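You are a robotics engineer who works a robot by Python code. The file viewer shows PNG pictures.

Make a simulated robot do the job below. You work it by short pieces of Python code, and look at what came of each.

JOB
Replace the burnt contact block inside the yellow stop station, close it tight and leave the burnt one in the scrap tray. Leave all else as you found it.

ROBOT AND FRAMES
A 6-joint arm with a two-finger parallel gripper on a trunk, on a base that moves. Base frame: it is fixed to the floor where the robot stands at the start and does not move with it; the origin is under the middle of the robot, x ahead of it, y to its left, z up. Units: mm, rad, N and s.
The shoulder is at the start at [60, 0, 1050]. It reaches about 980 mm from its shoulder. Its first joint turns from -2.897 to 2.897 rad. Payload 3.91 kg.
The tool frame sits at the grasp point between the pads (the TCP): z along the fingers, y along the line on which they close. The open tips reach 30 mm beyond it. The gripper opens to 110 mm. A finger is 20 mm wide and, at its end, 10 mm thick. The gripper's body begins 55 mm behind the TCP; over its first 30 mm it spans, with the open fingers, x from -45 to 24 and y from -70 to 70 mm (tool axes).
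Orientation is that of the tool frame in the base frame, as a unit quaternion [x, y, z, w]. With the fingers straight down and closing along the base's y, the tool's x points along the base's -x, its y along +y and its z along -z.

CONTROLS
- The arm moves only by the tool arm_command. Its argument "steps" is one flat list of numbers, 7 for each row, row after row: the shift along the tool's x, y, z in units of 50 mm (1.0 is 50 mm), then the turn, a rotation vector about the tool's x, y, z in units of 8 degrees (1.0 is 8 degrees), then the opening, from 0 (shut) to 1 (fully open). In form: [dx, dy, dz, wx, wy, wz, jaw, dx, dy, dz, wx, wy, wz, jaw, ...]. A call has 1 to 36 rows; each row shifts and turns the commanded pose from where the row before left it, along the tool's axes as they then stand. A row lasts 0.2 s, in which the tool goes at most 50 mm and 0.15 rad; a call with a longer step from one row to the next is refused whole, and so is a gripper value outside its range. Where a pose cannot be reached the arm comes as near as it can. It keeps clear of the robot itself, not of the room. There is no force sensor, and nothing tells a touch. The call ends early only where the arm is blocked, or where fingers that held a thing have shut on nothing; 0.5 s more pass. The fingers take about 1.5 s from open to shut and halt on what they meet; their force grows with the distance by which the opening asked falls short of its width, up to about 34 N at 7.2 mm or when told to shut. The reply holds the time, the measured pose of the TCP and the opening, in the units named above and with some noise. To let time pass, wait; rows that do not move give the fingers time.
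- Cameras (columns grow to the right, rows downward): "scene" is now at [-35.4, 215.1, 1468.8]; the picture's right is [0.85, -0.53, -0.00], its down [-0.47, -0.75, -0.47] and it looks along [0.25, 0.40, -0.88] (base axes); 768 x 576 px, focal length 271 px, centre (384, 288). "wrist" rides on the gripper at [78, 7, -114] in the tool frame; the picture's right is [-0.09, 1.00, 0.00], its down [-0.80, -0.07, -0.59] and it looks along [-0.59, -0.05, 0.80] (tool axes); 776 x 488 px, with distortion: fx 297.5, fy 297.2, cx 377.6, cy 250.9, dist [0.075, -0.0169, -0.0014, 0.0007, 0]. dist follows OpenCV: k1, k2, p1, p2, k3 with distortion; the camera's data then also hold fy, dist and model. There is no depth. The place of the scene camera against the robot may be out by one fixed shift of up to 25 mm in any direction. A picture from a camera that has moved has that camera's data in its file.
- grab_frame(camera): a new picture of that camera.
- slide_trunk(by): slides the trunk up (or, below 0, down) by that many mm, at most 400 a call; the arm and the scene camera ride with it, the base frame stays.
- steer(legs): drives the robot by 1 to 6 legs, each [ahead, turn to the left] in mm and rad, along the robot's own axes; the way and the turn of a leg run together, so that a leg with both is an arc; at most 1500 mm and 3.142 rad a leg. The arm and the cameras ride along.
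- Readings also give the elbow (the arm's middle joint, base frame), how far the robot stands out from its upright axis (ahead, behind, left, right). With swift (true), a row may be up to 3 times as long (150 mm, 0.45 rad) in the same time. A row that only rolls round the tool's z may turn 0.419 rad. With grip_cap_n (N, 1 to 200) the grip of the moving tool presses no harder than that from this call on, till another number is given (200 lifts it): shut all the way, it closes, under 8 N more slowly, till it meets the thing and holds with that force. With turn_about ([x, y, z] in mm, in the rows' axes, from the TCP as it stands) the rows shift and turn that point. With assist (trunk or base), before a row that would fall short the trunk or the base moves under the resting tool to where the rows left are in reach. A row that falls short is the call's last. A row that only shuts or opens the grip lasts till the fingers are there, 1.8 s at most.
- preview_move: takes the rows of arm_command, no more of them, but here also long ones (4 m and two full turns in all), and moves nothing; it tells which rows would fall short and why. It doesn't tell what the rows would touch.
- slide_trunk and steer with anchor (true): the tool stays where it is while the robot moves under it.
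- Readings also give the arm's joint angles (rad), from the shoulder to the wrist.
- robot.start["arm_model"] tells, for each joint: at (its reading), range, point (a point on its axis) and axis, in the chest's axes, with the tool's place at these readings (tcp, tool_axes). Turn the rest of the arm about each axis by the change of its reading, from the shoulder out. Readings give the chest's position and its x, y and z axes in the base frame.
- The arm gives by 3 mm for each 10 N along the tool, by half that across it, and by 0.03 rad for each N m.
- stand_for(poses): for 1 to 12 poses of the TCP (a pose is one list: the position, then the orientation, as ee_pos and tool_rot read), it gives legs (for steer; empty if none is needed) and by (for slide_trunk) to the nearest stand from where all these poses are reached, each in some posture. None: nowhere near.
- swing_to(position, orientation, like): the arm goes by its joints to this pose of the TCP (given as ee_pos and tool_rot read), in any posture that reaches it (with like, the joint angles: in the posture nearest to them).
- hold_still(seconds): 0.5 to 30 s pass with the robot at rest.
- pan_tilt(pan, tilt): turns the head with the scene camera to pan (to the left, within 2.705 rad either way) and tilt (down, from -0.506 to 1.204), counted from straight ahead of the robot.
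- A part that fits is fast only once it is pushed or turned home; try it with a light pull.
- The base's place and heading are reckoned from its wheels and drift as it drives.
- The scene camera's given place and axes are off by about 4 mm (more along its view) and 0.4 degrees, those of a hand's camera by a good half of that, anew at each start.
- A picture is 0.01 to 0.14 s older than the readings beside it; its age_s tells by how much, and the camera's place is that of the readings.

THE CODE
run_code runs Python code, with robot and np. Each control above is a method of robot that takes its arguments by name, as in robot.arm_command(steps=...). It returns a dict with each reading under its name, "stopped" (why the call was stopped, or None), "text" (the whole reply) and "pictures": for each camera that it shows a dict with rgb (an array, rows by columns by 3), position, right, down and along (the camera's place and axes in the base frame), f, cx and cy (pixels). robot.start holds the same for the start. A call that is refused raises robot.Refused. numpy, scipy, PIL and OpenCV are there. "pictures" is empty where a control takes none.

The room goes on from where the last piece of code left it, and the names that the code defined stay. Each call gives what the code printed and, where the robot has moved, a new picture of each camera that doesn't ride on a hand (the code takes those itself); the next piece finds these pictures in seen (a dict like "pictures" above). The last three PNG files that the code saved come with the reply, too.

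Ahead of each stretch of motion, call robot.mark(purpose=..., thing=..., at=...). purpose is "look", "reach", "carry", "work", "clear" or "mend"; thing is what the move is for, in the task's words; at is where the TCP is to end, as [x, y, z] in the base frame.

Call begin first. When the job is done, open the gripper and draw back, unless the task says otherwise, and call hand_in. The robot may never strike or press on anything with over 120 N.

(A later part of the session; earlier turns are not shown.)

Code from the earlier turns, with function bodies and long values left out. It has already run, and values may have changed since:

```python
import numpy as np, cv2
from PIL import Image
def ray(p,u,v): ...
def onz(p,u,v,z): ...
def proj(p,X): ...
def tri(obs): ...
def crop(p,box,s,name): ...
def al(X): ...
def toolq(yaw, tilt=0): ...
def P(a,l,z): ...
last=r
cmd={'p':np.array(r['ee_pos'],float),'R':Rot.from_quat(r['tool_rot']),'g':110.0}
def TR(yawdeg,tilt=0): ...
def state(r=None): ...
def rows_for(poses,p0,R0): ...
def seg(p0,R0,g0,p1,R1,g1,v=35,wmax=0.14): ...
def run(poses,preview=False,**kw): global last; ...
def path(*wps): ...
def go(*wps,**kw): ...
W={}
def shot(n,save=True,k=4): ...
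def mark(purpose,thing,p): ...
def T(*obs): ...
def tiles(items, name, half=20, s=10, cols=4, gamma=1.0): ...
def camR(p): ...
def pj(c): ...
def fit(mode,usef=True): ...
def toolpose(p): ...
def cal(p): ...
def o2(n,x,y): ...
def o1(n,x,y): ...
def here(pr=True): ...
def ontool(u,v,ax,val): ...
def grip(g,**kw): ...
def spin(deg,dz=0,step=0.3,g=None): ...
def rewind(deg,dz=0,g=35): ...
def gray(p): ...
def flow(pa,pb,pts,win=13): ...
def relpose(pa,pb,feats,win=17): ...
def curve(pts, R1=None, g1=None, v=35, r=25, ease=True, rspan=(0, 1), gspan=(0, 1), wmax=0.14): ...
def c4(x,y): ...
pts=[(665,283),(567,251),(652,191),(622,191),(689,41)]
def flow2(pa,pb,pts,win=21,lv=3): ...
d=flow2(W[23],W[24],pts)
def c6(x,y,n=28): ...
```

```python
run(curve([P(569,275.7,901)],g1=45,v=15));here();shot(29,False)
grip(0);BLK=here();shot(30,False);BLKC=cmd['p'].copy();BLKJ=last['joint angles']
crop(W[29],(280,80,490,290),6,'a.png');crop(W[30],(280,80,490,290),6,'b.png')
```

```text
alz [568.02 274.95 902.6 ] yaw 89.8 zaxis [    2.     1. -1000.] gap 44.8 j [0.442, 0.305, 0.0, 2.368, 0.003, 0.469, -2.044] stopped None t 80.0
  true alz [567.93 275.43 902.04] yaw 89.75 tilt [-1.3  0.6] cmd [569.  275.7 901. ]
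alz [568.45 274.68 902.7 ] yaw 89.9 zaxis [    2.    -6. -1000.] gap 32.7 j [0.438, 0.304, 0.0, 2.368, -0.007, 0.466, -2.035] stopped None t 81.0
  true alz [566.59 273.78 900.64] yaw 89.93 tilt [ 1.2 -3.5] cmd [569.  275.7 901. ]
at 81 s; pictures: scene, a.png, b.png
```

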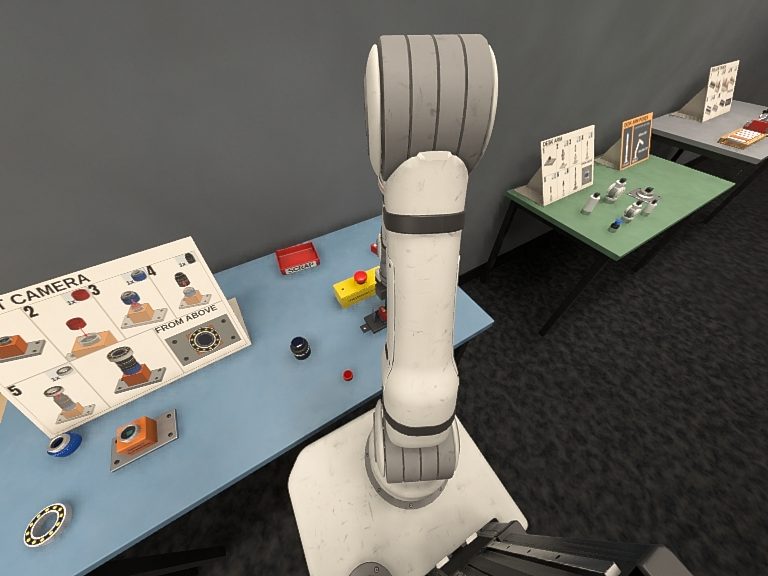

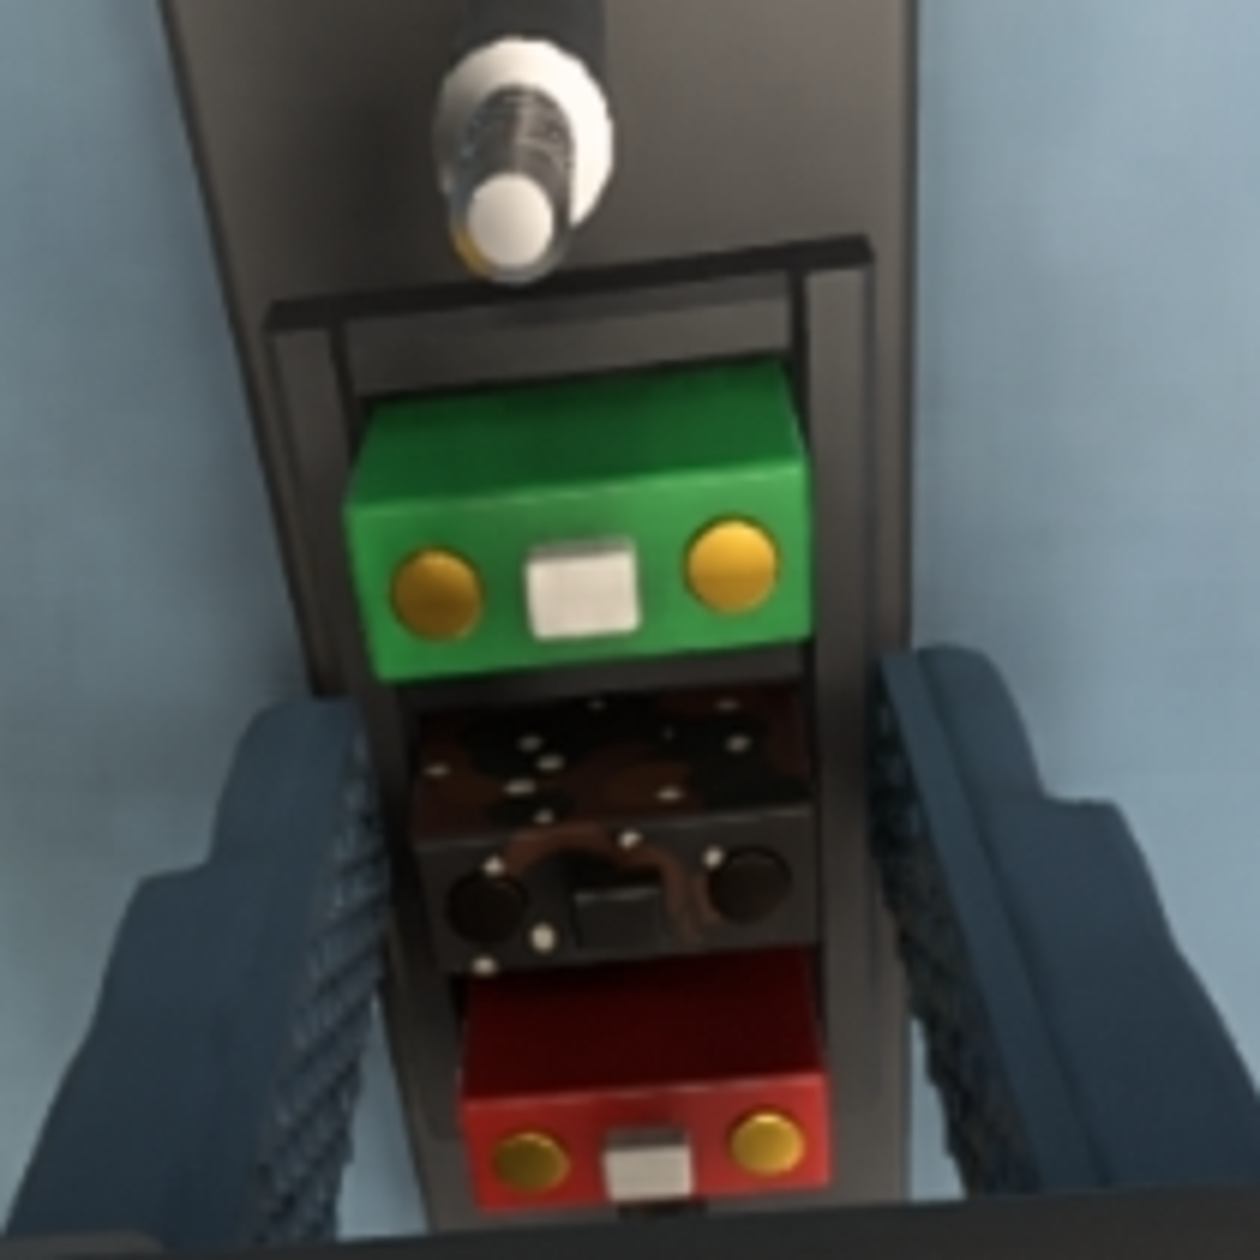

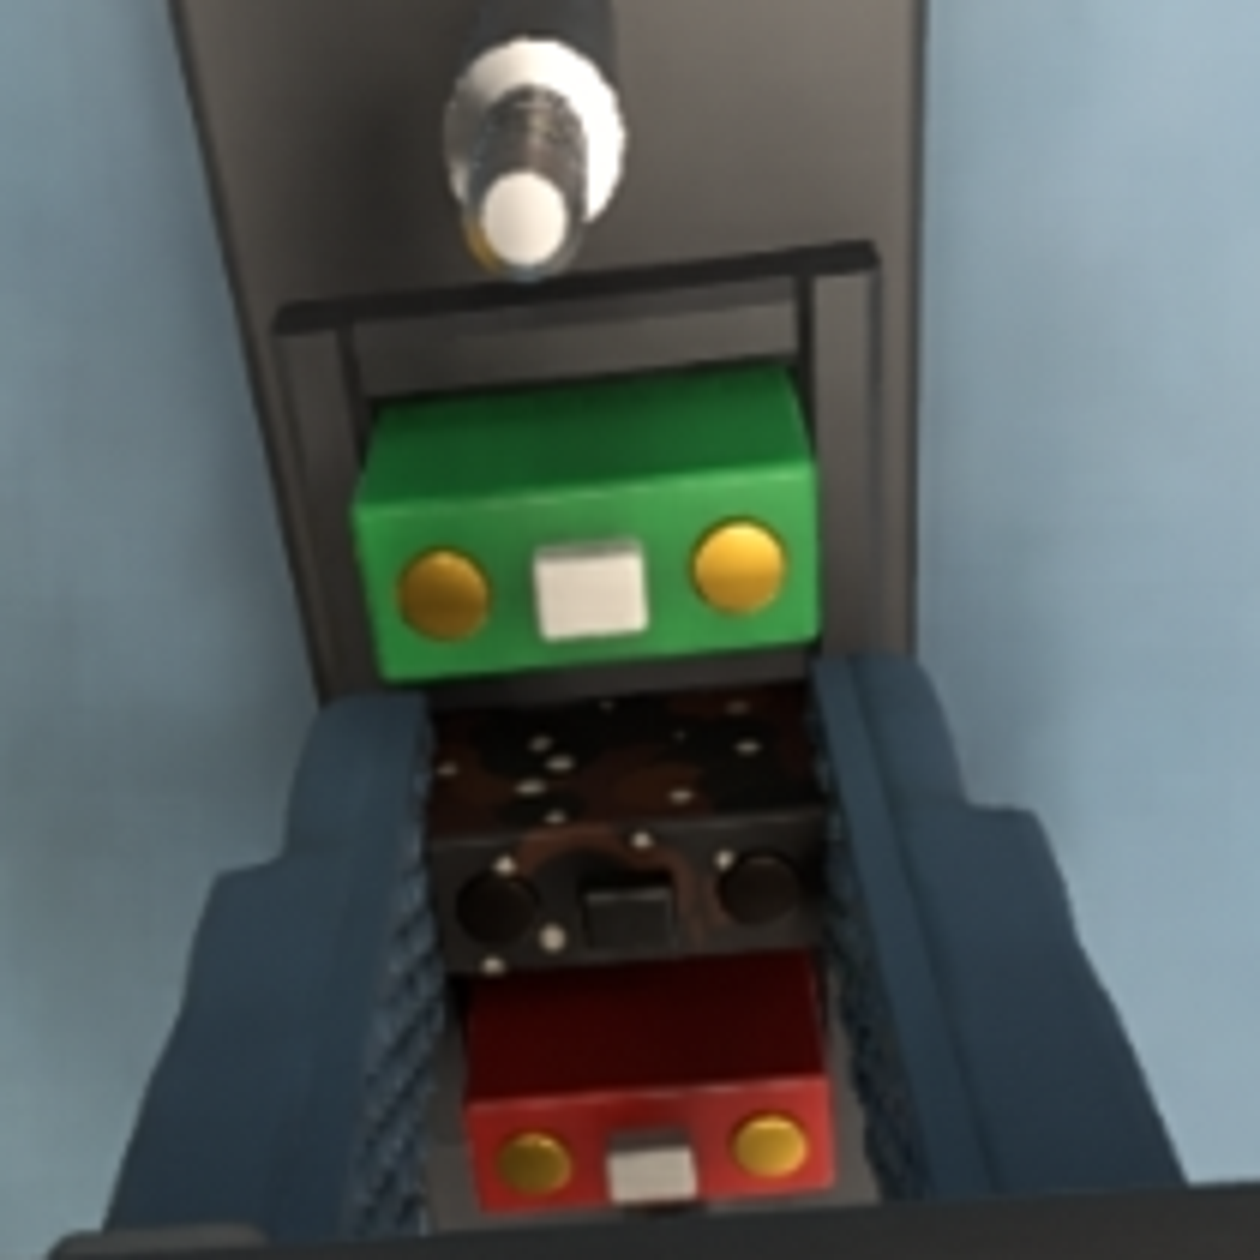

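```python
mark('work','burnt contact block: pull it out',P(569,275.7,920))
go(dict(p=P(568.6,275.5,920),v=4));here();shot(31,False)
crop(W[31],(280,80,490,290),6,'a.png')
```

```text
alz [568.52 276.36 919.4 ] yaw 89.8 zaxis [    1.    -4. -1000.] gap 32.7 j [0.438, 0.258, 0.0, 2.361, -0.005, 0.52, -2.035] stopped None t 82.3
  true alz [566.22 274.96 918.42] yaw 89.92 tilt [-2.  -3.4] cmd [568.6 275.5 920. ]
at 82 s; pictures: scene, a.png
```

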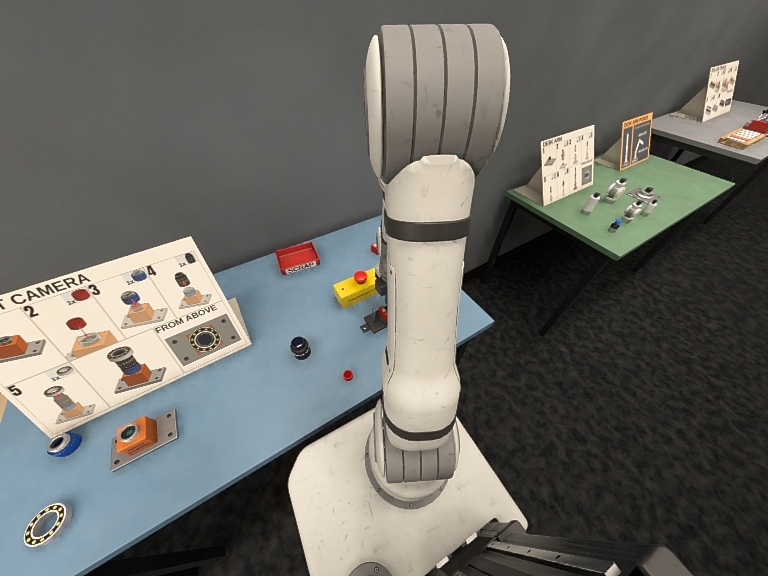

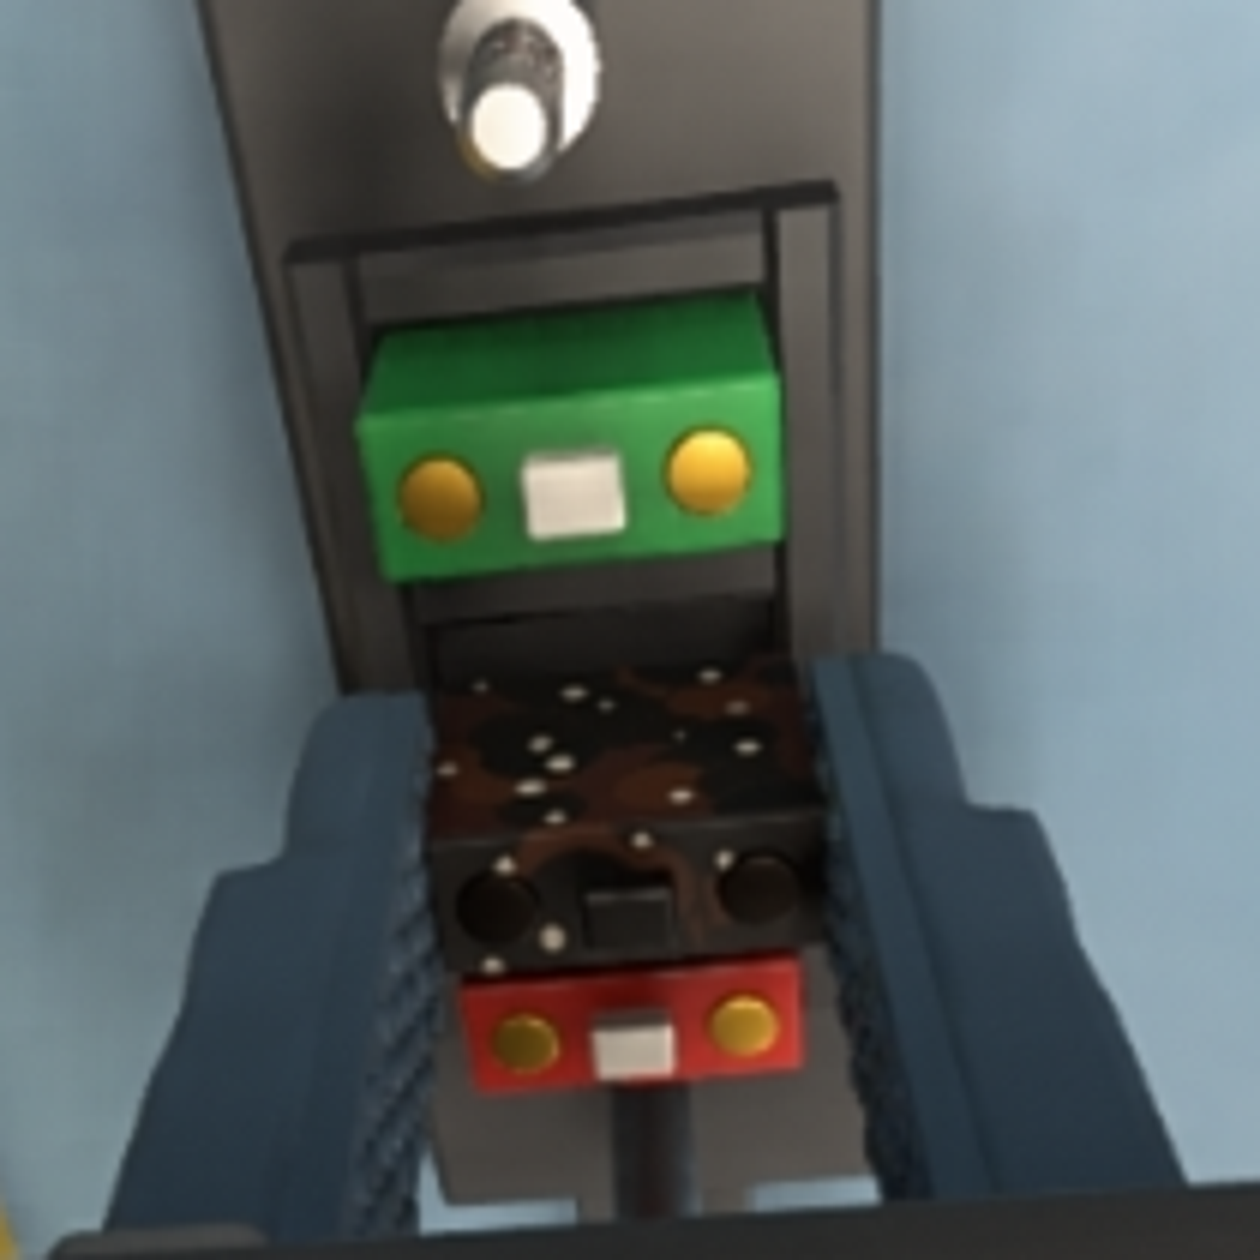

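```python
mark('carry','burnt contact block: to the scrap tray',P(930,436,891))
run(curve([P(568.6,275.5,968)],v=25));here();shot(32,False)
run(curve([P(575,279,1005),P(931,436,1005),P(931,436,945)],R1=TR(84),v=45,r=60));here();shot(33)
crop(W[32],(310,100,450,240),9,'a.png')
im=np.array(Image.open('a.png'));Image.fromarray((255*(im/255.)**0.55).astype(np.uint8)).save('a.png')
```

```text
alz [568.08 277.48 969.3 ] yaw 89.9 zaxis [    1.    -4. -1000.] gap 32.7 j [0.433, 0.147, 0.0, 2.325, -0.005, 0.67, -2.033] stopped None t 83.0
  true alz [566.12 276.91 967.26] yaw 89.98 tilt [-2.1 -4.2] cmd [568.6 275.5 968. ]
alz [928.54 437.64 945.7 ] yaw 84.3 zaxis [   -0.     4. -1000.] gap 32.7 j [-0.033, 0.869, 0.0, 1.154, 0.002, 1.119, -1.473] stopped None t 86.1
  true alz [927.85 437.88 946.  ] yaw 84.25 tilt [-1.3  1.6] cmd [931. 436. 945.]
at 86 s; pictures: scene, w33.png, a.png
```

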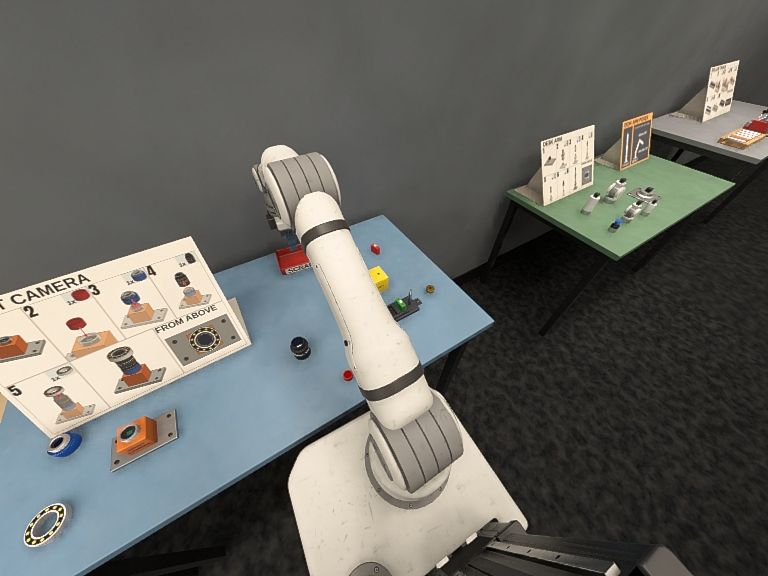

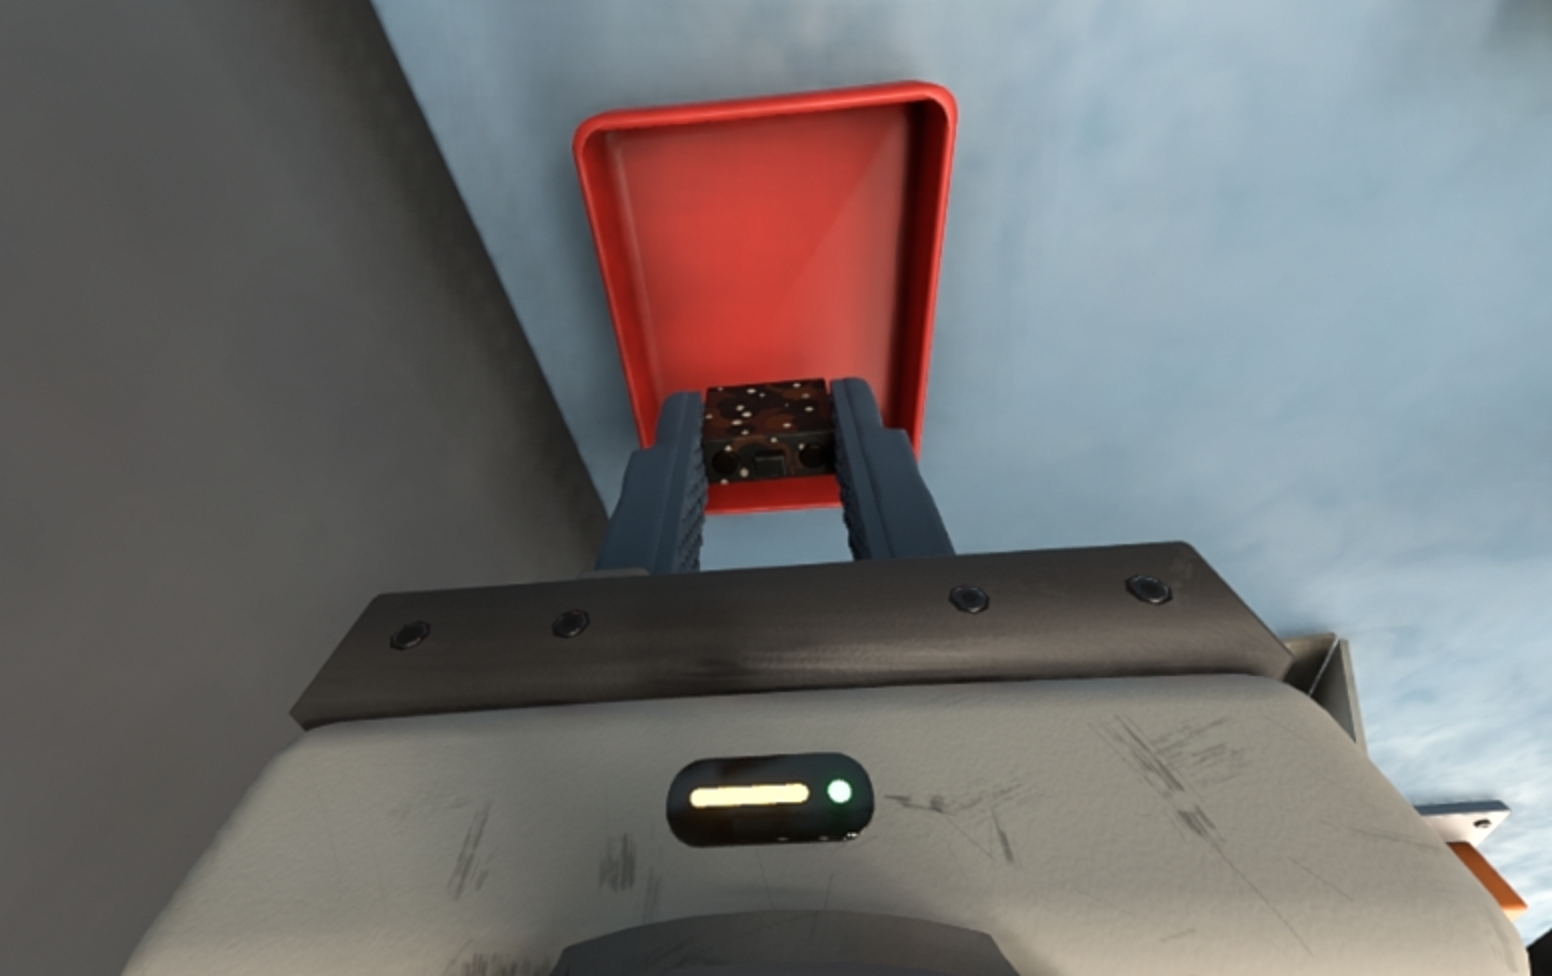

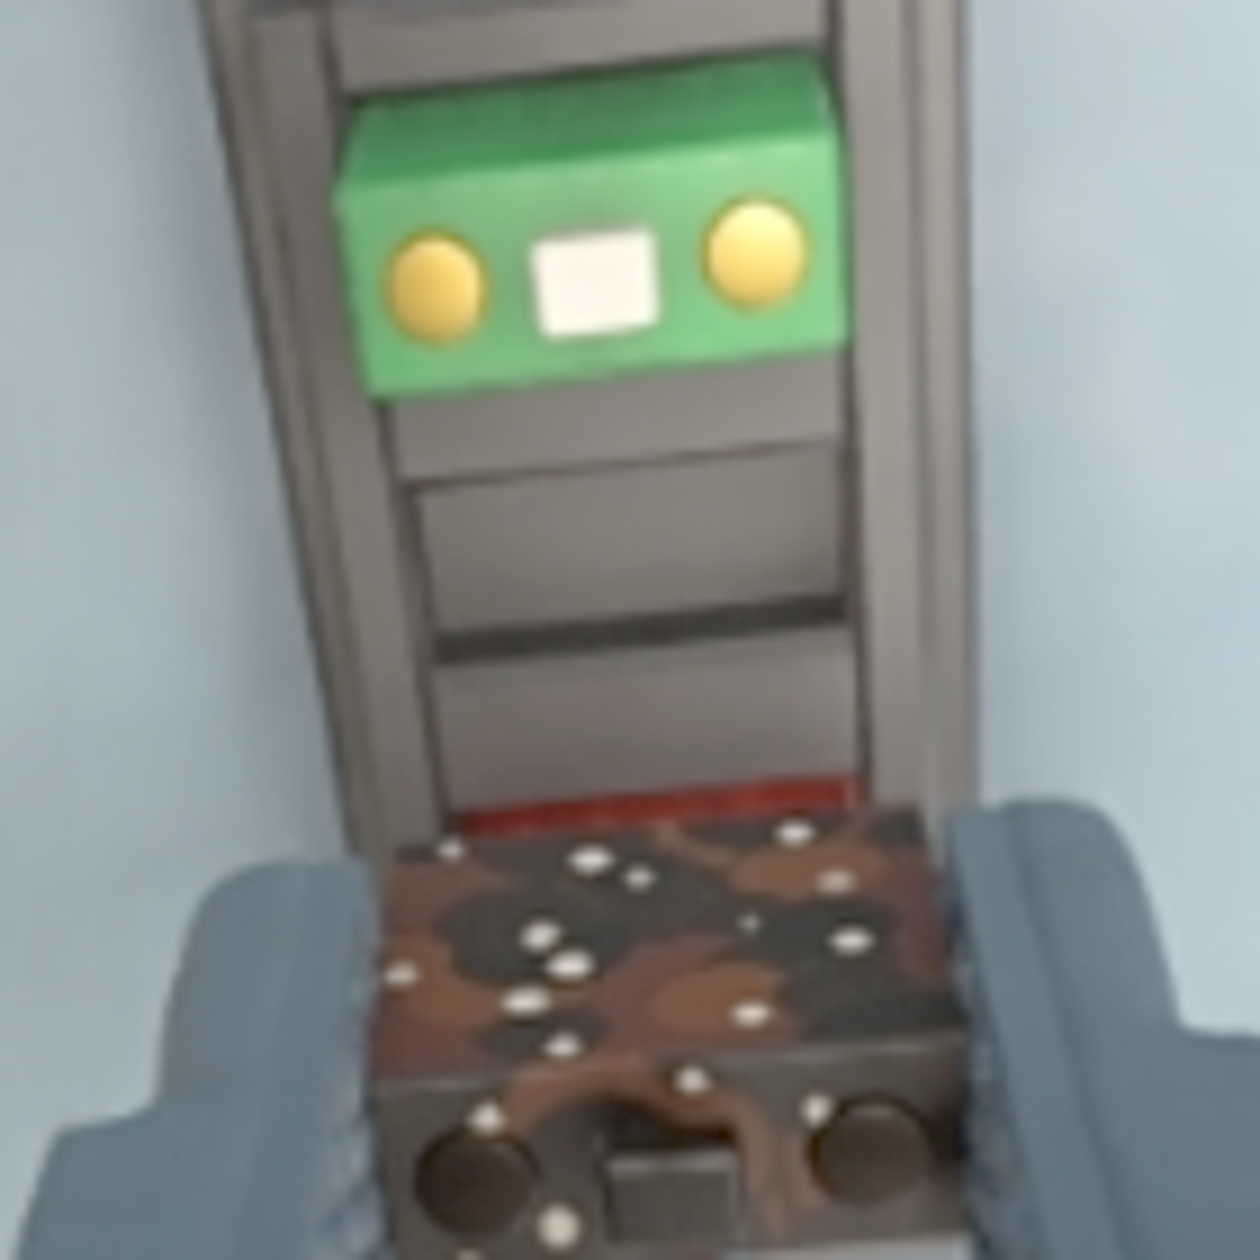

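```python
e=ontool(310+670/9-.44,100+1060/9-.44,2,14.8);b=ontool(310+660/9-.44,100+829/9-.44,0,e[0]);print(e,b)
print([al(onz(*o2(33,x,y),870)) for x,y in [(575,125),(958,88),(770,510)]])
run(curve([P(930,435,897)],v=22)+[(P(930,435,z),cmd['R'],0) for z in (894,891,888.5)]);here();shot(34)
print(flow(W[33],W[34],[(372,236),(400,223),(373,207)]))
```

```text
[ 5.42  0.68 14.8 ] [ 5.42  0.54 43.98]
[array([965.19, 366.13, 870.  ]), array([866.57, 377.85, 870.  ]), array([937.41, 501.14, 870.  ])]
alz [928.13 435.03 893.6 ] yaw 84.3 zaxis [    3.     2. -1000.] gap 32.7 j [-0.03, 0.927, 0.0, 1.192, 0.002, 1.021, -1.477] stopped None t 87.4
  true alz [925.59 434.82 893.16] yaw 84.37 tilt [0.9 0.6] cmd [930.  435.  888.5]
[[ 0.   -0.07]
 [-0.01 -0.03]
 [-0.05  0.01]]
at 87 s; pictures: scene, w34.png
```

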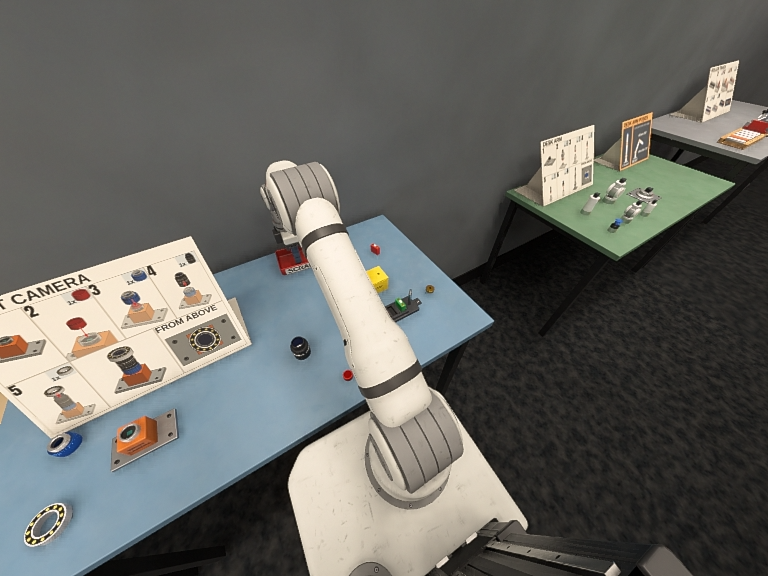

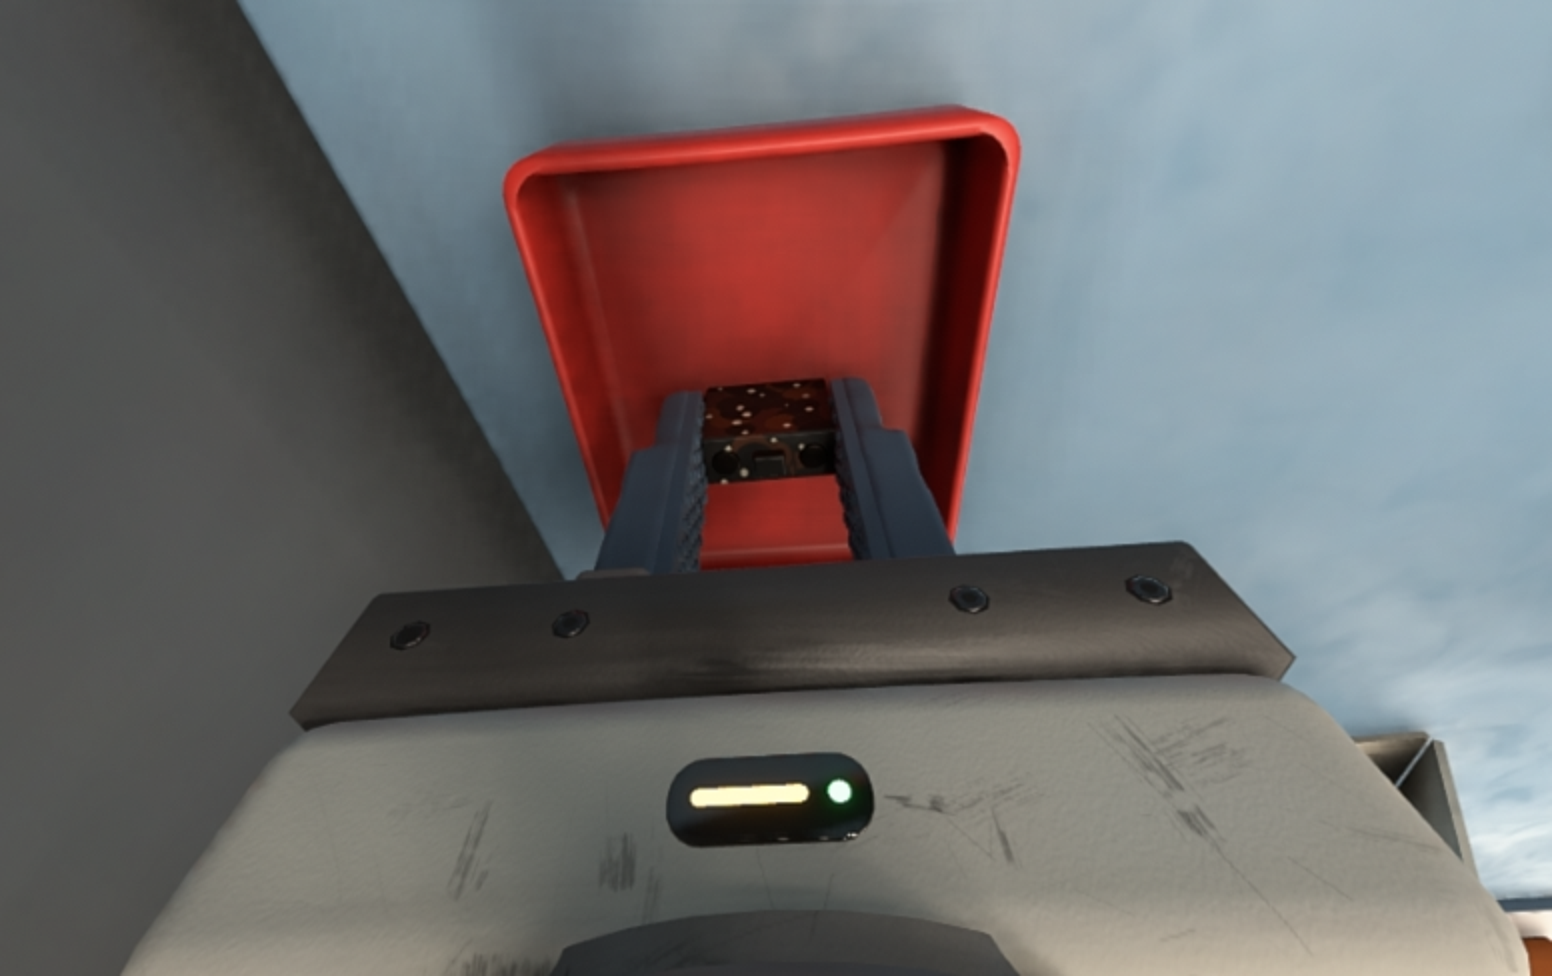

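```python
c1,c2=onz(*o2(3,1431,205),842.5),onz(*o2(3,1433,172),842.5);print(al(c1),al(c2))
d1,d2=onz(*o2(16,103,617),842.5),onz(*o2(16,63,592),842.5);print(al(d1),al(d2))
u=al(d2-d1);ang=np.degrees(np.arctan2(u[1],u[0]));print(ang,np.linalg.norm(u))
e1=onz(*o2(3,1500,138),842.5);u=al(e1-c2);print(np.degrees(np.arctan2(u[1],u[0])))
crop(W[3],(696,40,776,130),10,'a.png');crop(W[16],(0,280,80,360),10,'b.png')
mark('clear','burnt contact block',P(930,435,950))
run([(P(929,435,892),cmd['R'],0),(P(929,435,892),cmd['R'],48)]);here();shot(35,False)
print(flow(W[34],W[35],[(372,236),(400,223),(373,207),(500,65),(262,85)]))
```

```text
[817.32 169.79 842.5 ] [814.04 182.22 842.5 ]
[813.04 184.19 842.5 ] [816.85 171.97 842.5 ]
-72.664355762082 12.79945082172529
16.820417399850438
alz [927.63 436.59 890.6 ] yaw 84.3 zaxis [    2.     1. -1000.] gap 47.7 j [-0.03, 0.927, 0.0, 1.201, 0.002, 1.014, -1.475] stopped None t 88.3
  true alz [925.61 436.47 891.09] yaw 84.22 tilt [-1.5  2.7] cmd [929. 435. 892.]
[[-0.86  3.31]
 [-0.45  3.06]
 [-0.88  2.5 ]
 [ 2.54 -0.46]
 [-4.05 -0.13]]
at 88 s; pictures: scene, a.png, b.png
```

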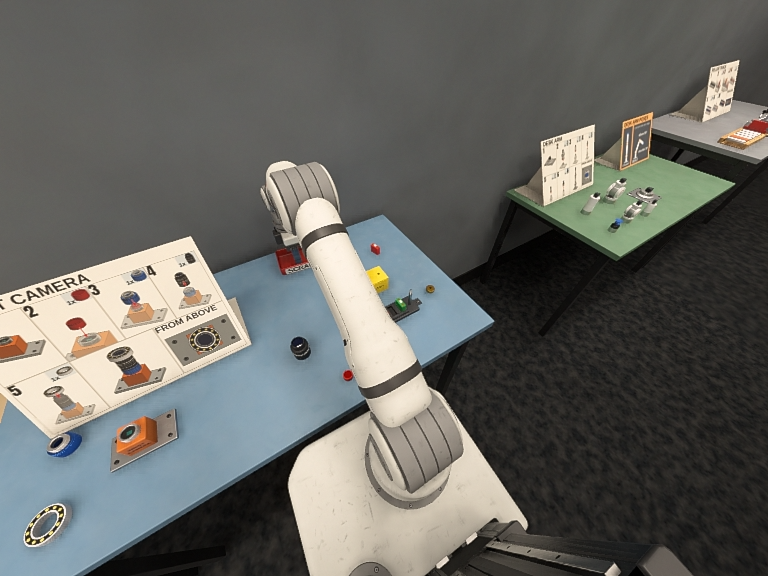

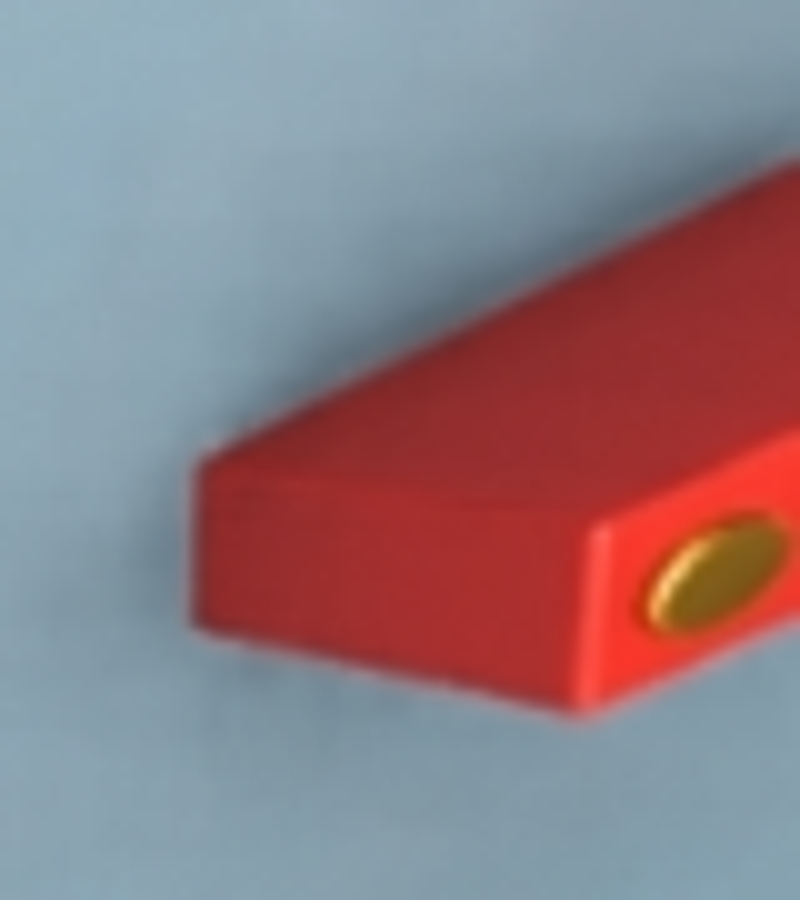

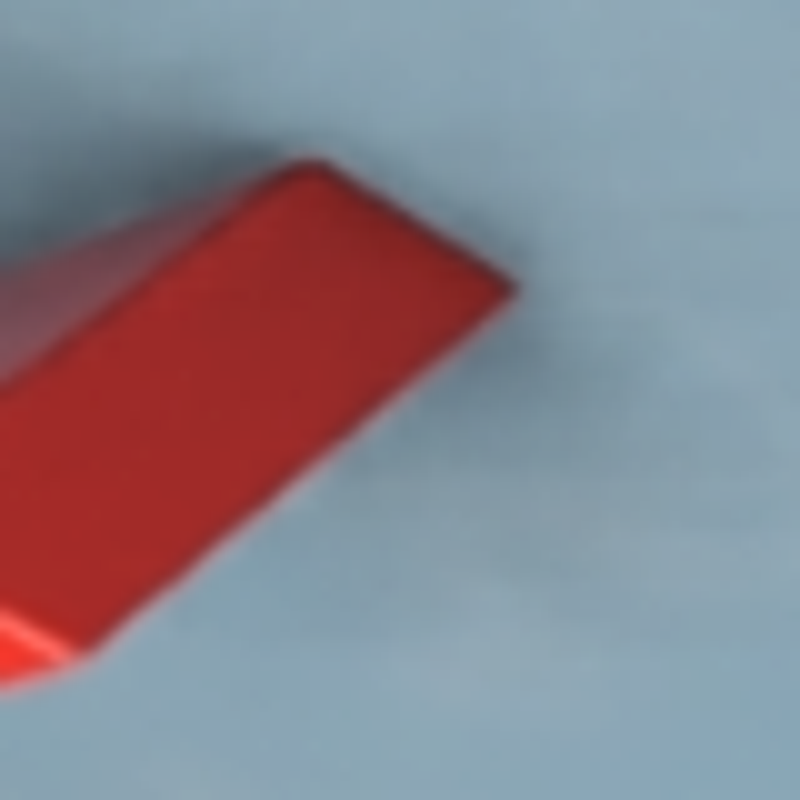

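```python
mark('reach','new red contact block',P(831.5,182,888))
run(curve([P(929,435,950),P(834,182,950),P(834,182,918)],R1=TR(107),g1=50,v=42,r=30,rspan=(0.2,0.9)));here();shot(36)
crop(W[36],(310,130,450,270),9,'a.png')
```

```text
alz [831.86 187.71 917.5 ] yaw 107.1 zaxis [   -1.    -1. -1000.] gap 50.8 j [0.374, 0.787, 0.0, 1.398, -0.003, 0.956, -2.272] stopped None t 90.9
  true alz [830.57 186.49 916.89] yaw 107.04 tilt [-4.2 -1. ] cmd [834. 182. 918.]
at 91 s; pictures: scene, w36.png, a.png
```

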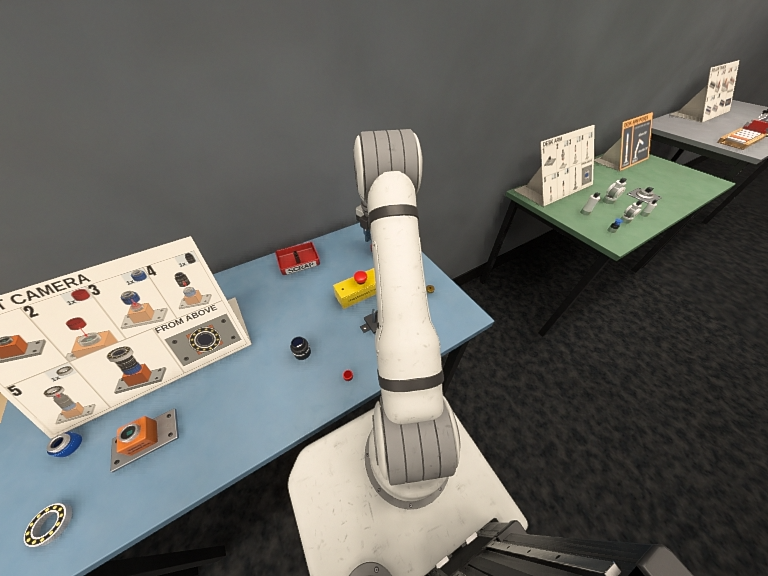

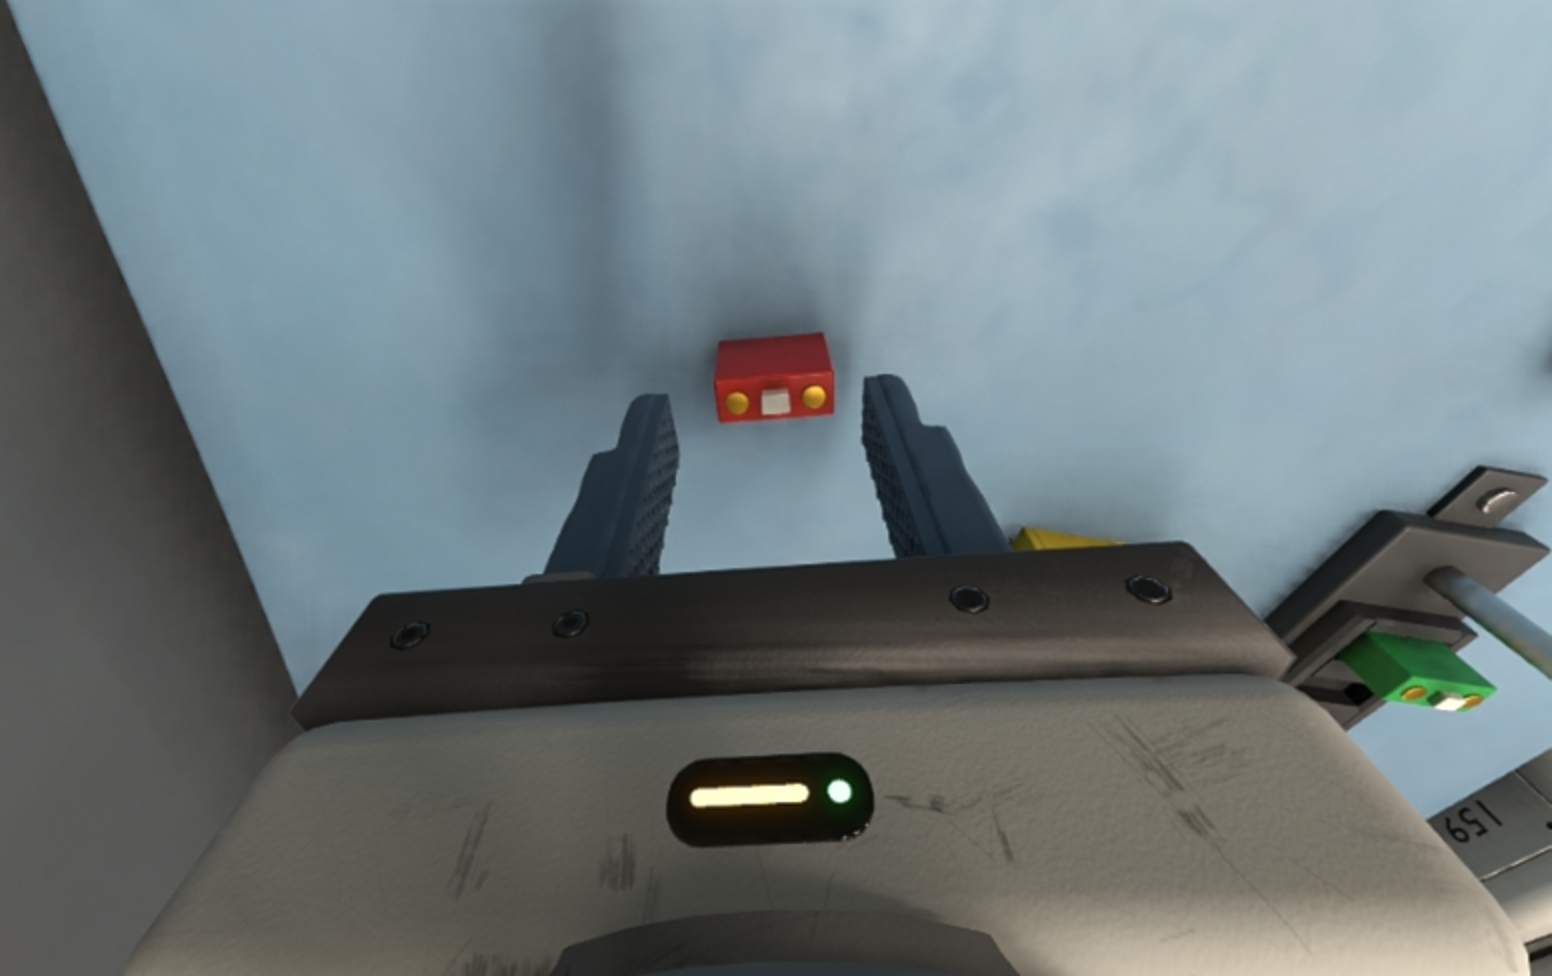

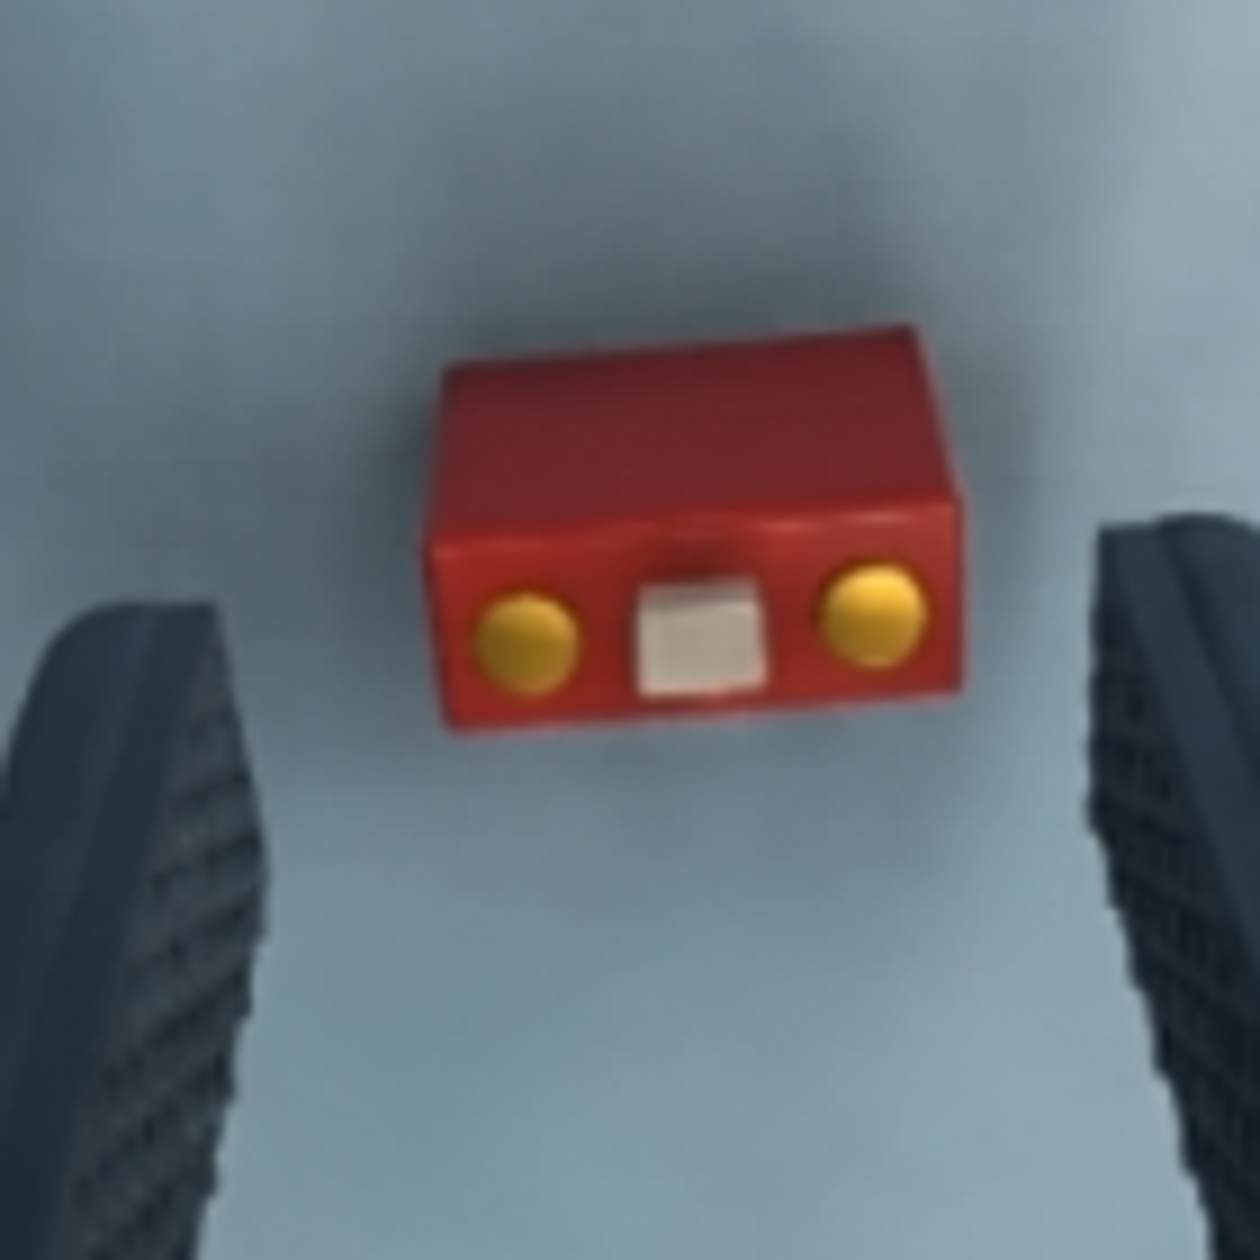

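```python
def c9(x,y,n=36): return o1(n,310+x/9-.44,130+y/9-.44)
print('ref spacing',[np.linalg.norm(onz(*c6(*a),887)-onz(*c6(*b),887)) for a,b in [((454,441),(697,419)),((527,951),(727,936))]])
for z in (871,873,875):
    C=[al(onz(*c9(x,y),z)) for x,y in [(423,545),(963,500),(965,693),(446,733)]]
    t1,t2=al(onz(*c9(526,643),z+.7)),al(onz(*c9(873,615),z+.7))
    print(z,np.mean(C,0),np.linalg.norm(C[0]-C[1]),np.linalg.norm(C[1]-C[2]),np.linalg.norm(t1-t2),np.degrees(np.arctan2(*(t1-t2)[[1,0]])),al(onz(*c9(680,343),z-30.5)),(C[0]+C[1])/2)
```

```text
ref spacing [np.float64(22.061120004774136), np.float64(21.99299639537521)]
871 [827.9  185.69 871.  ] 34.3491989836056 13.631118870839599 22.57097386732944 16.549642195752032 [829.83 179.04 840.5 ] [829.8  179.17 871.  ]
873 [828.18 184.74 873.  ] 33.917392750036655 13.459761102009043 22.28597859931898 16.549642195752188 [830.04 178.31 842.5 ] [830.06 178.3  873.  ]
875 [828.45 183.79 875.  ] 33.4855865164676 13.288403333178568 22.000983331308603 16.54964219575205 [830.25 177.59 844.5 ] [830.31 177.43 875.  ]
at 91 s; pictures: none, as the robot has not moved
```

```python
run(curve([cmd['p']+P(-1.8,-3.2,-27.5)],R1=TR(106.6),g1=44,v=14));here();shot(37,False)
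grip(0);here();shot(38,False)
tiles([(W[i],384,215) for i in (37,38,31)],'a.png',half=45,s=7,cols=3,gamma=.8)
```

```text
alz [834.23 182.18 891.1 ] yaw 106.6 zaxis [   -3.    -3. -1000.] gap 44.0 j [0.379, 0.827, 0.0, 1.403, -0.003, 0.913, -2.269] stopped None t 91.7
  true alz [831.87 181.45 890.05] yaw 106.51 tilt [-3.9 -2.8] cmd [832.2 178.8 890.5]
alz [831.88 184.52 890.6 ] yaw 106.6 zaxis [   -0.    -3. -1000.] gap 32.8 j [0.379, 0.826, 0.0, 1.405, -0.003, 0.911, -2.269] stopped None t 92.6
  true alz [831.44 182.54 889.03] yaw 106.55 tilt [-2.6 -4.1] cmd [832.2 178.8 890.5]
at 93 s; pictures: scene, a.png
```

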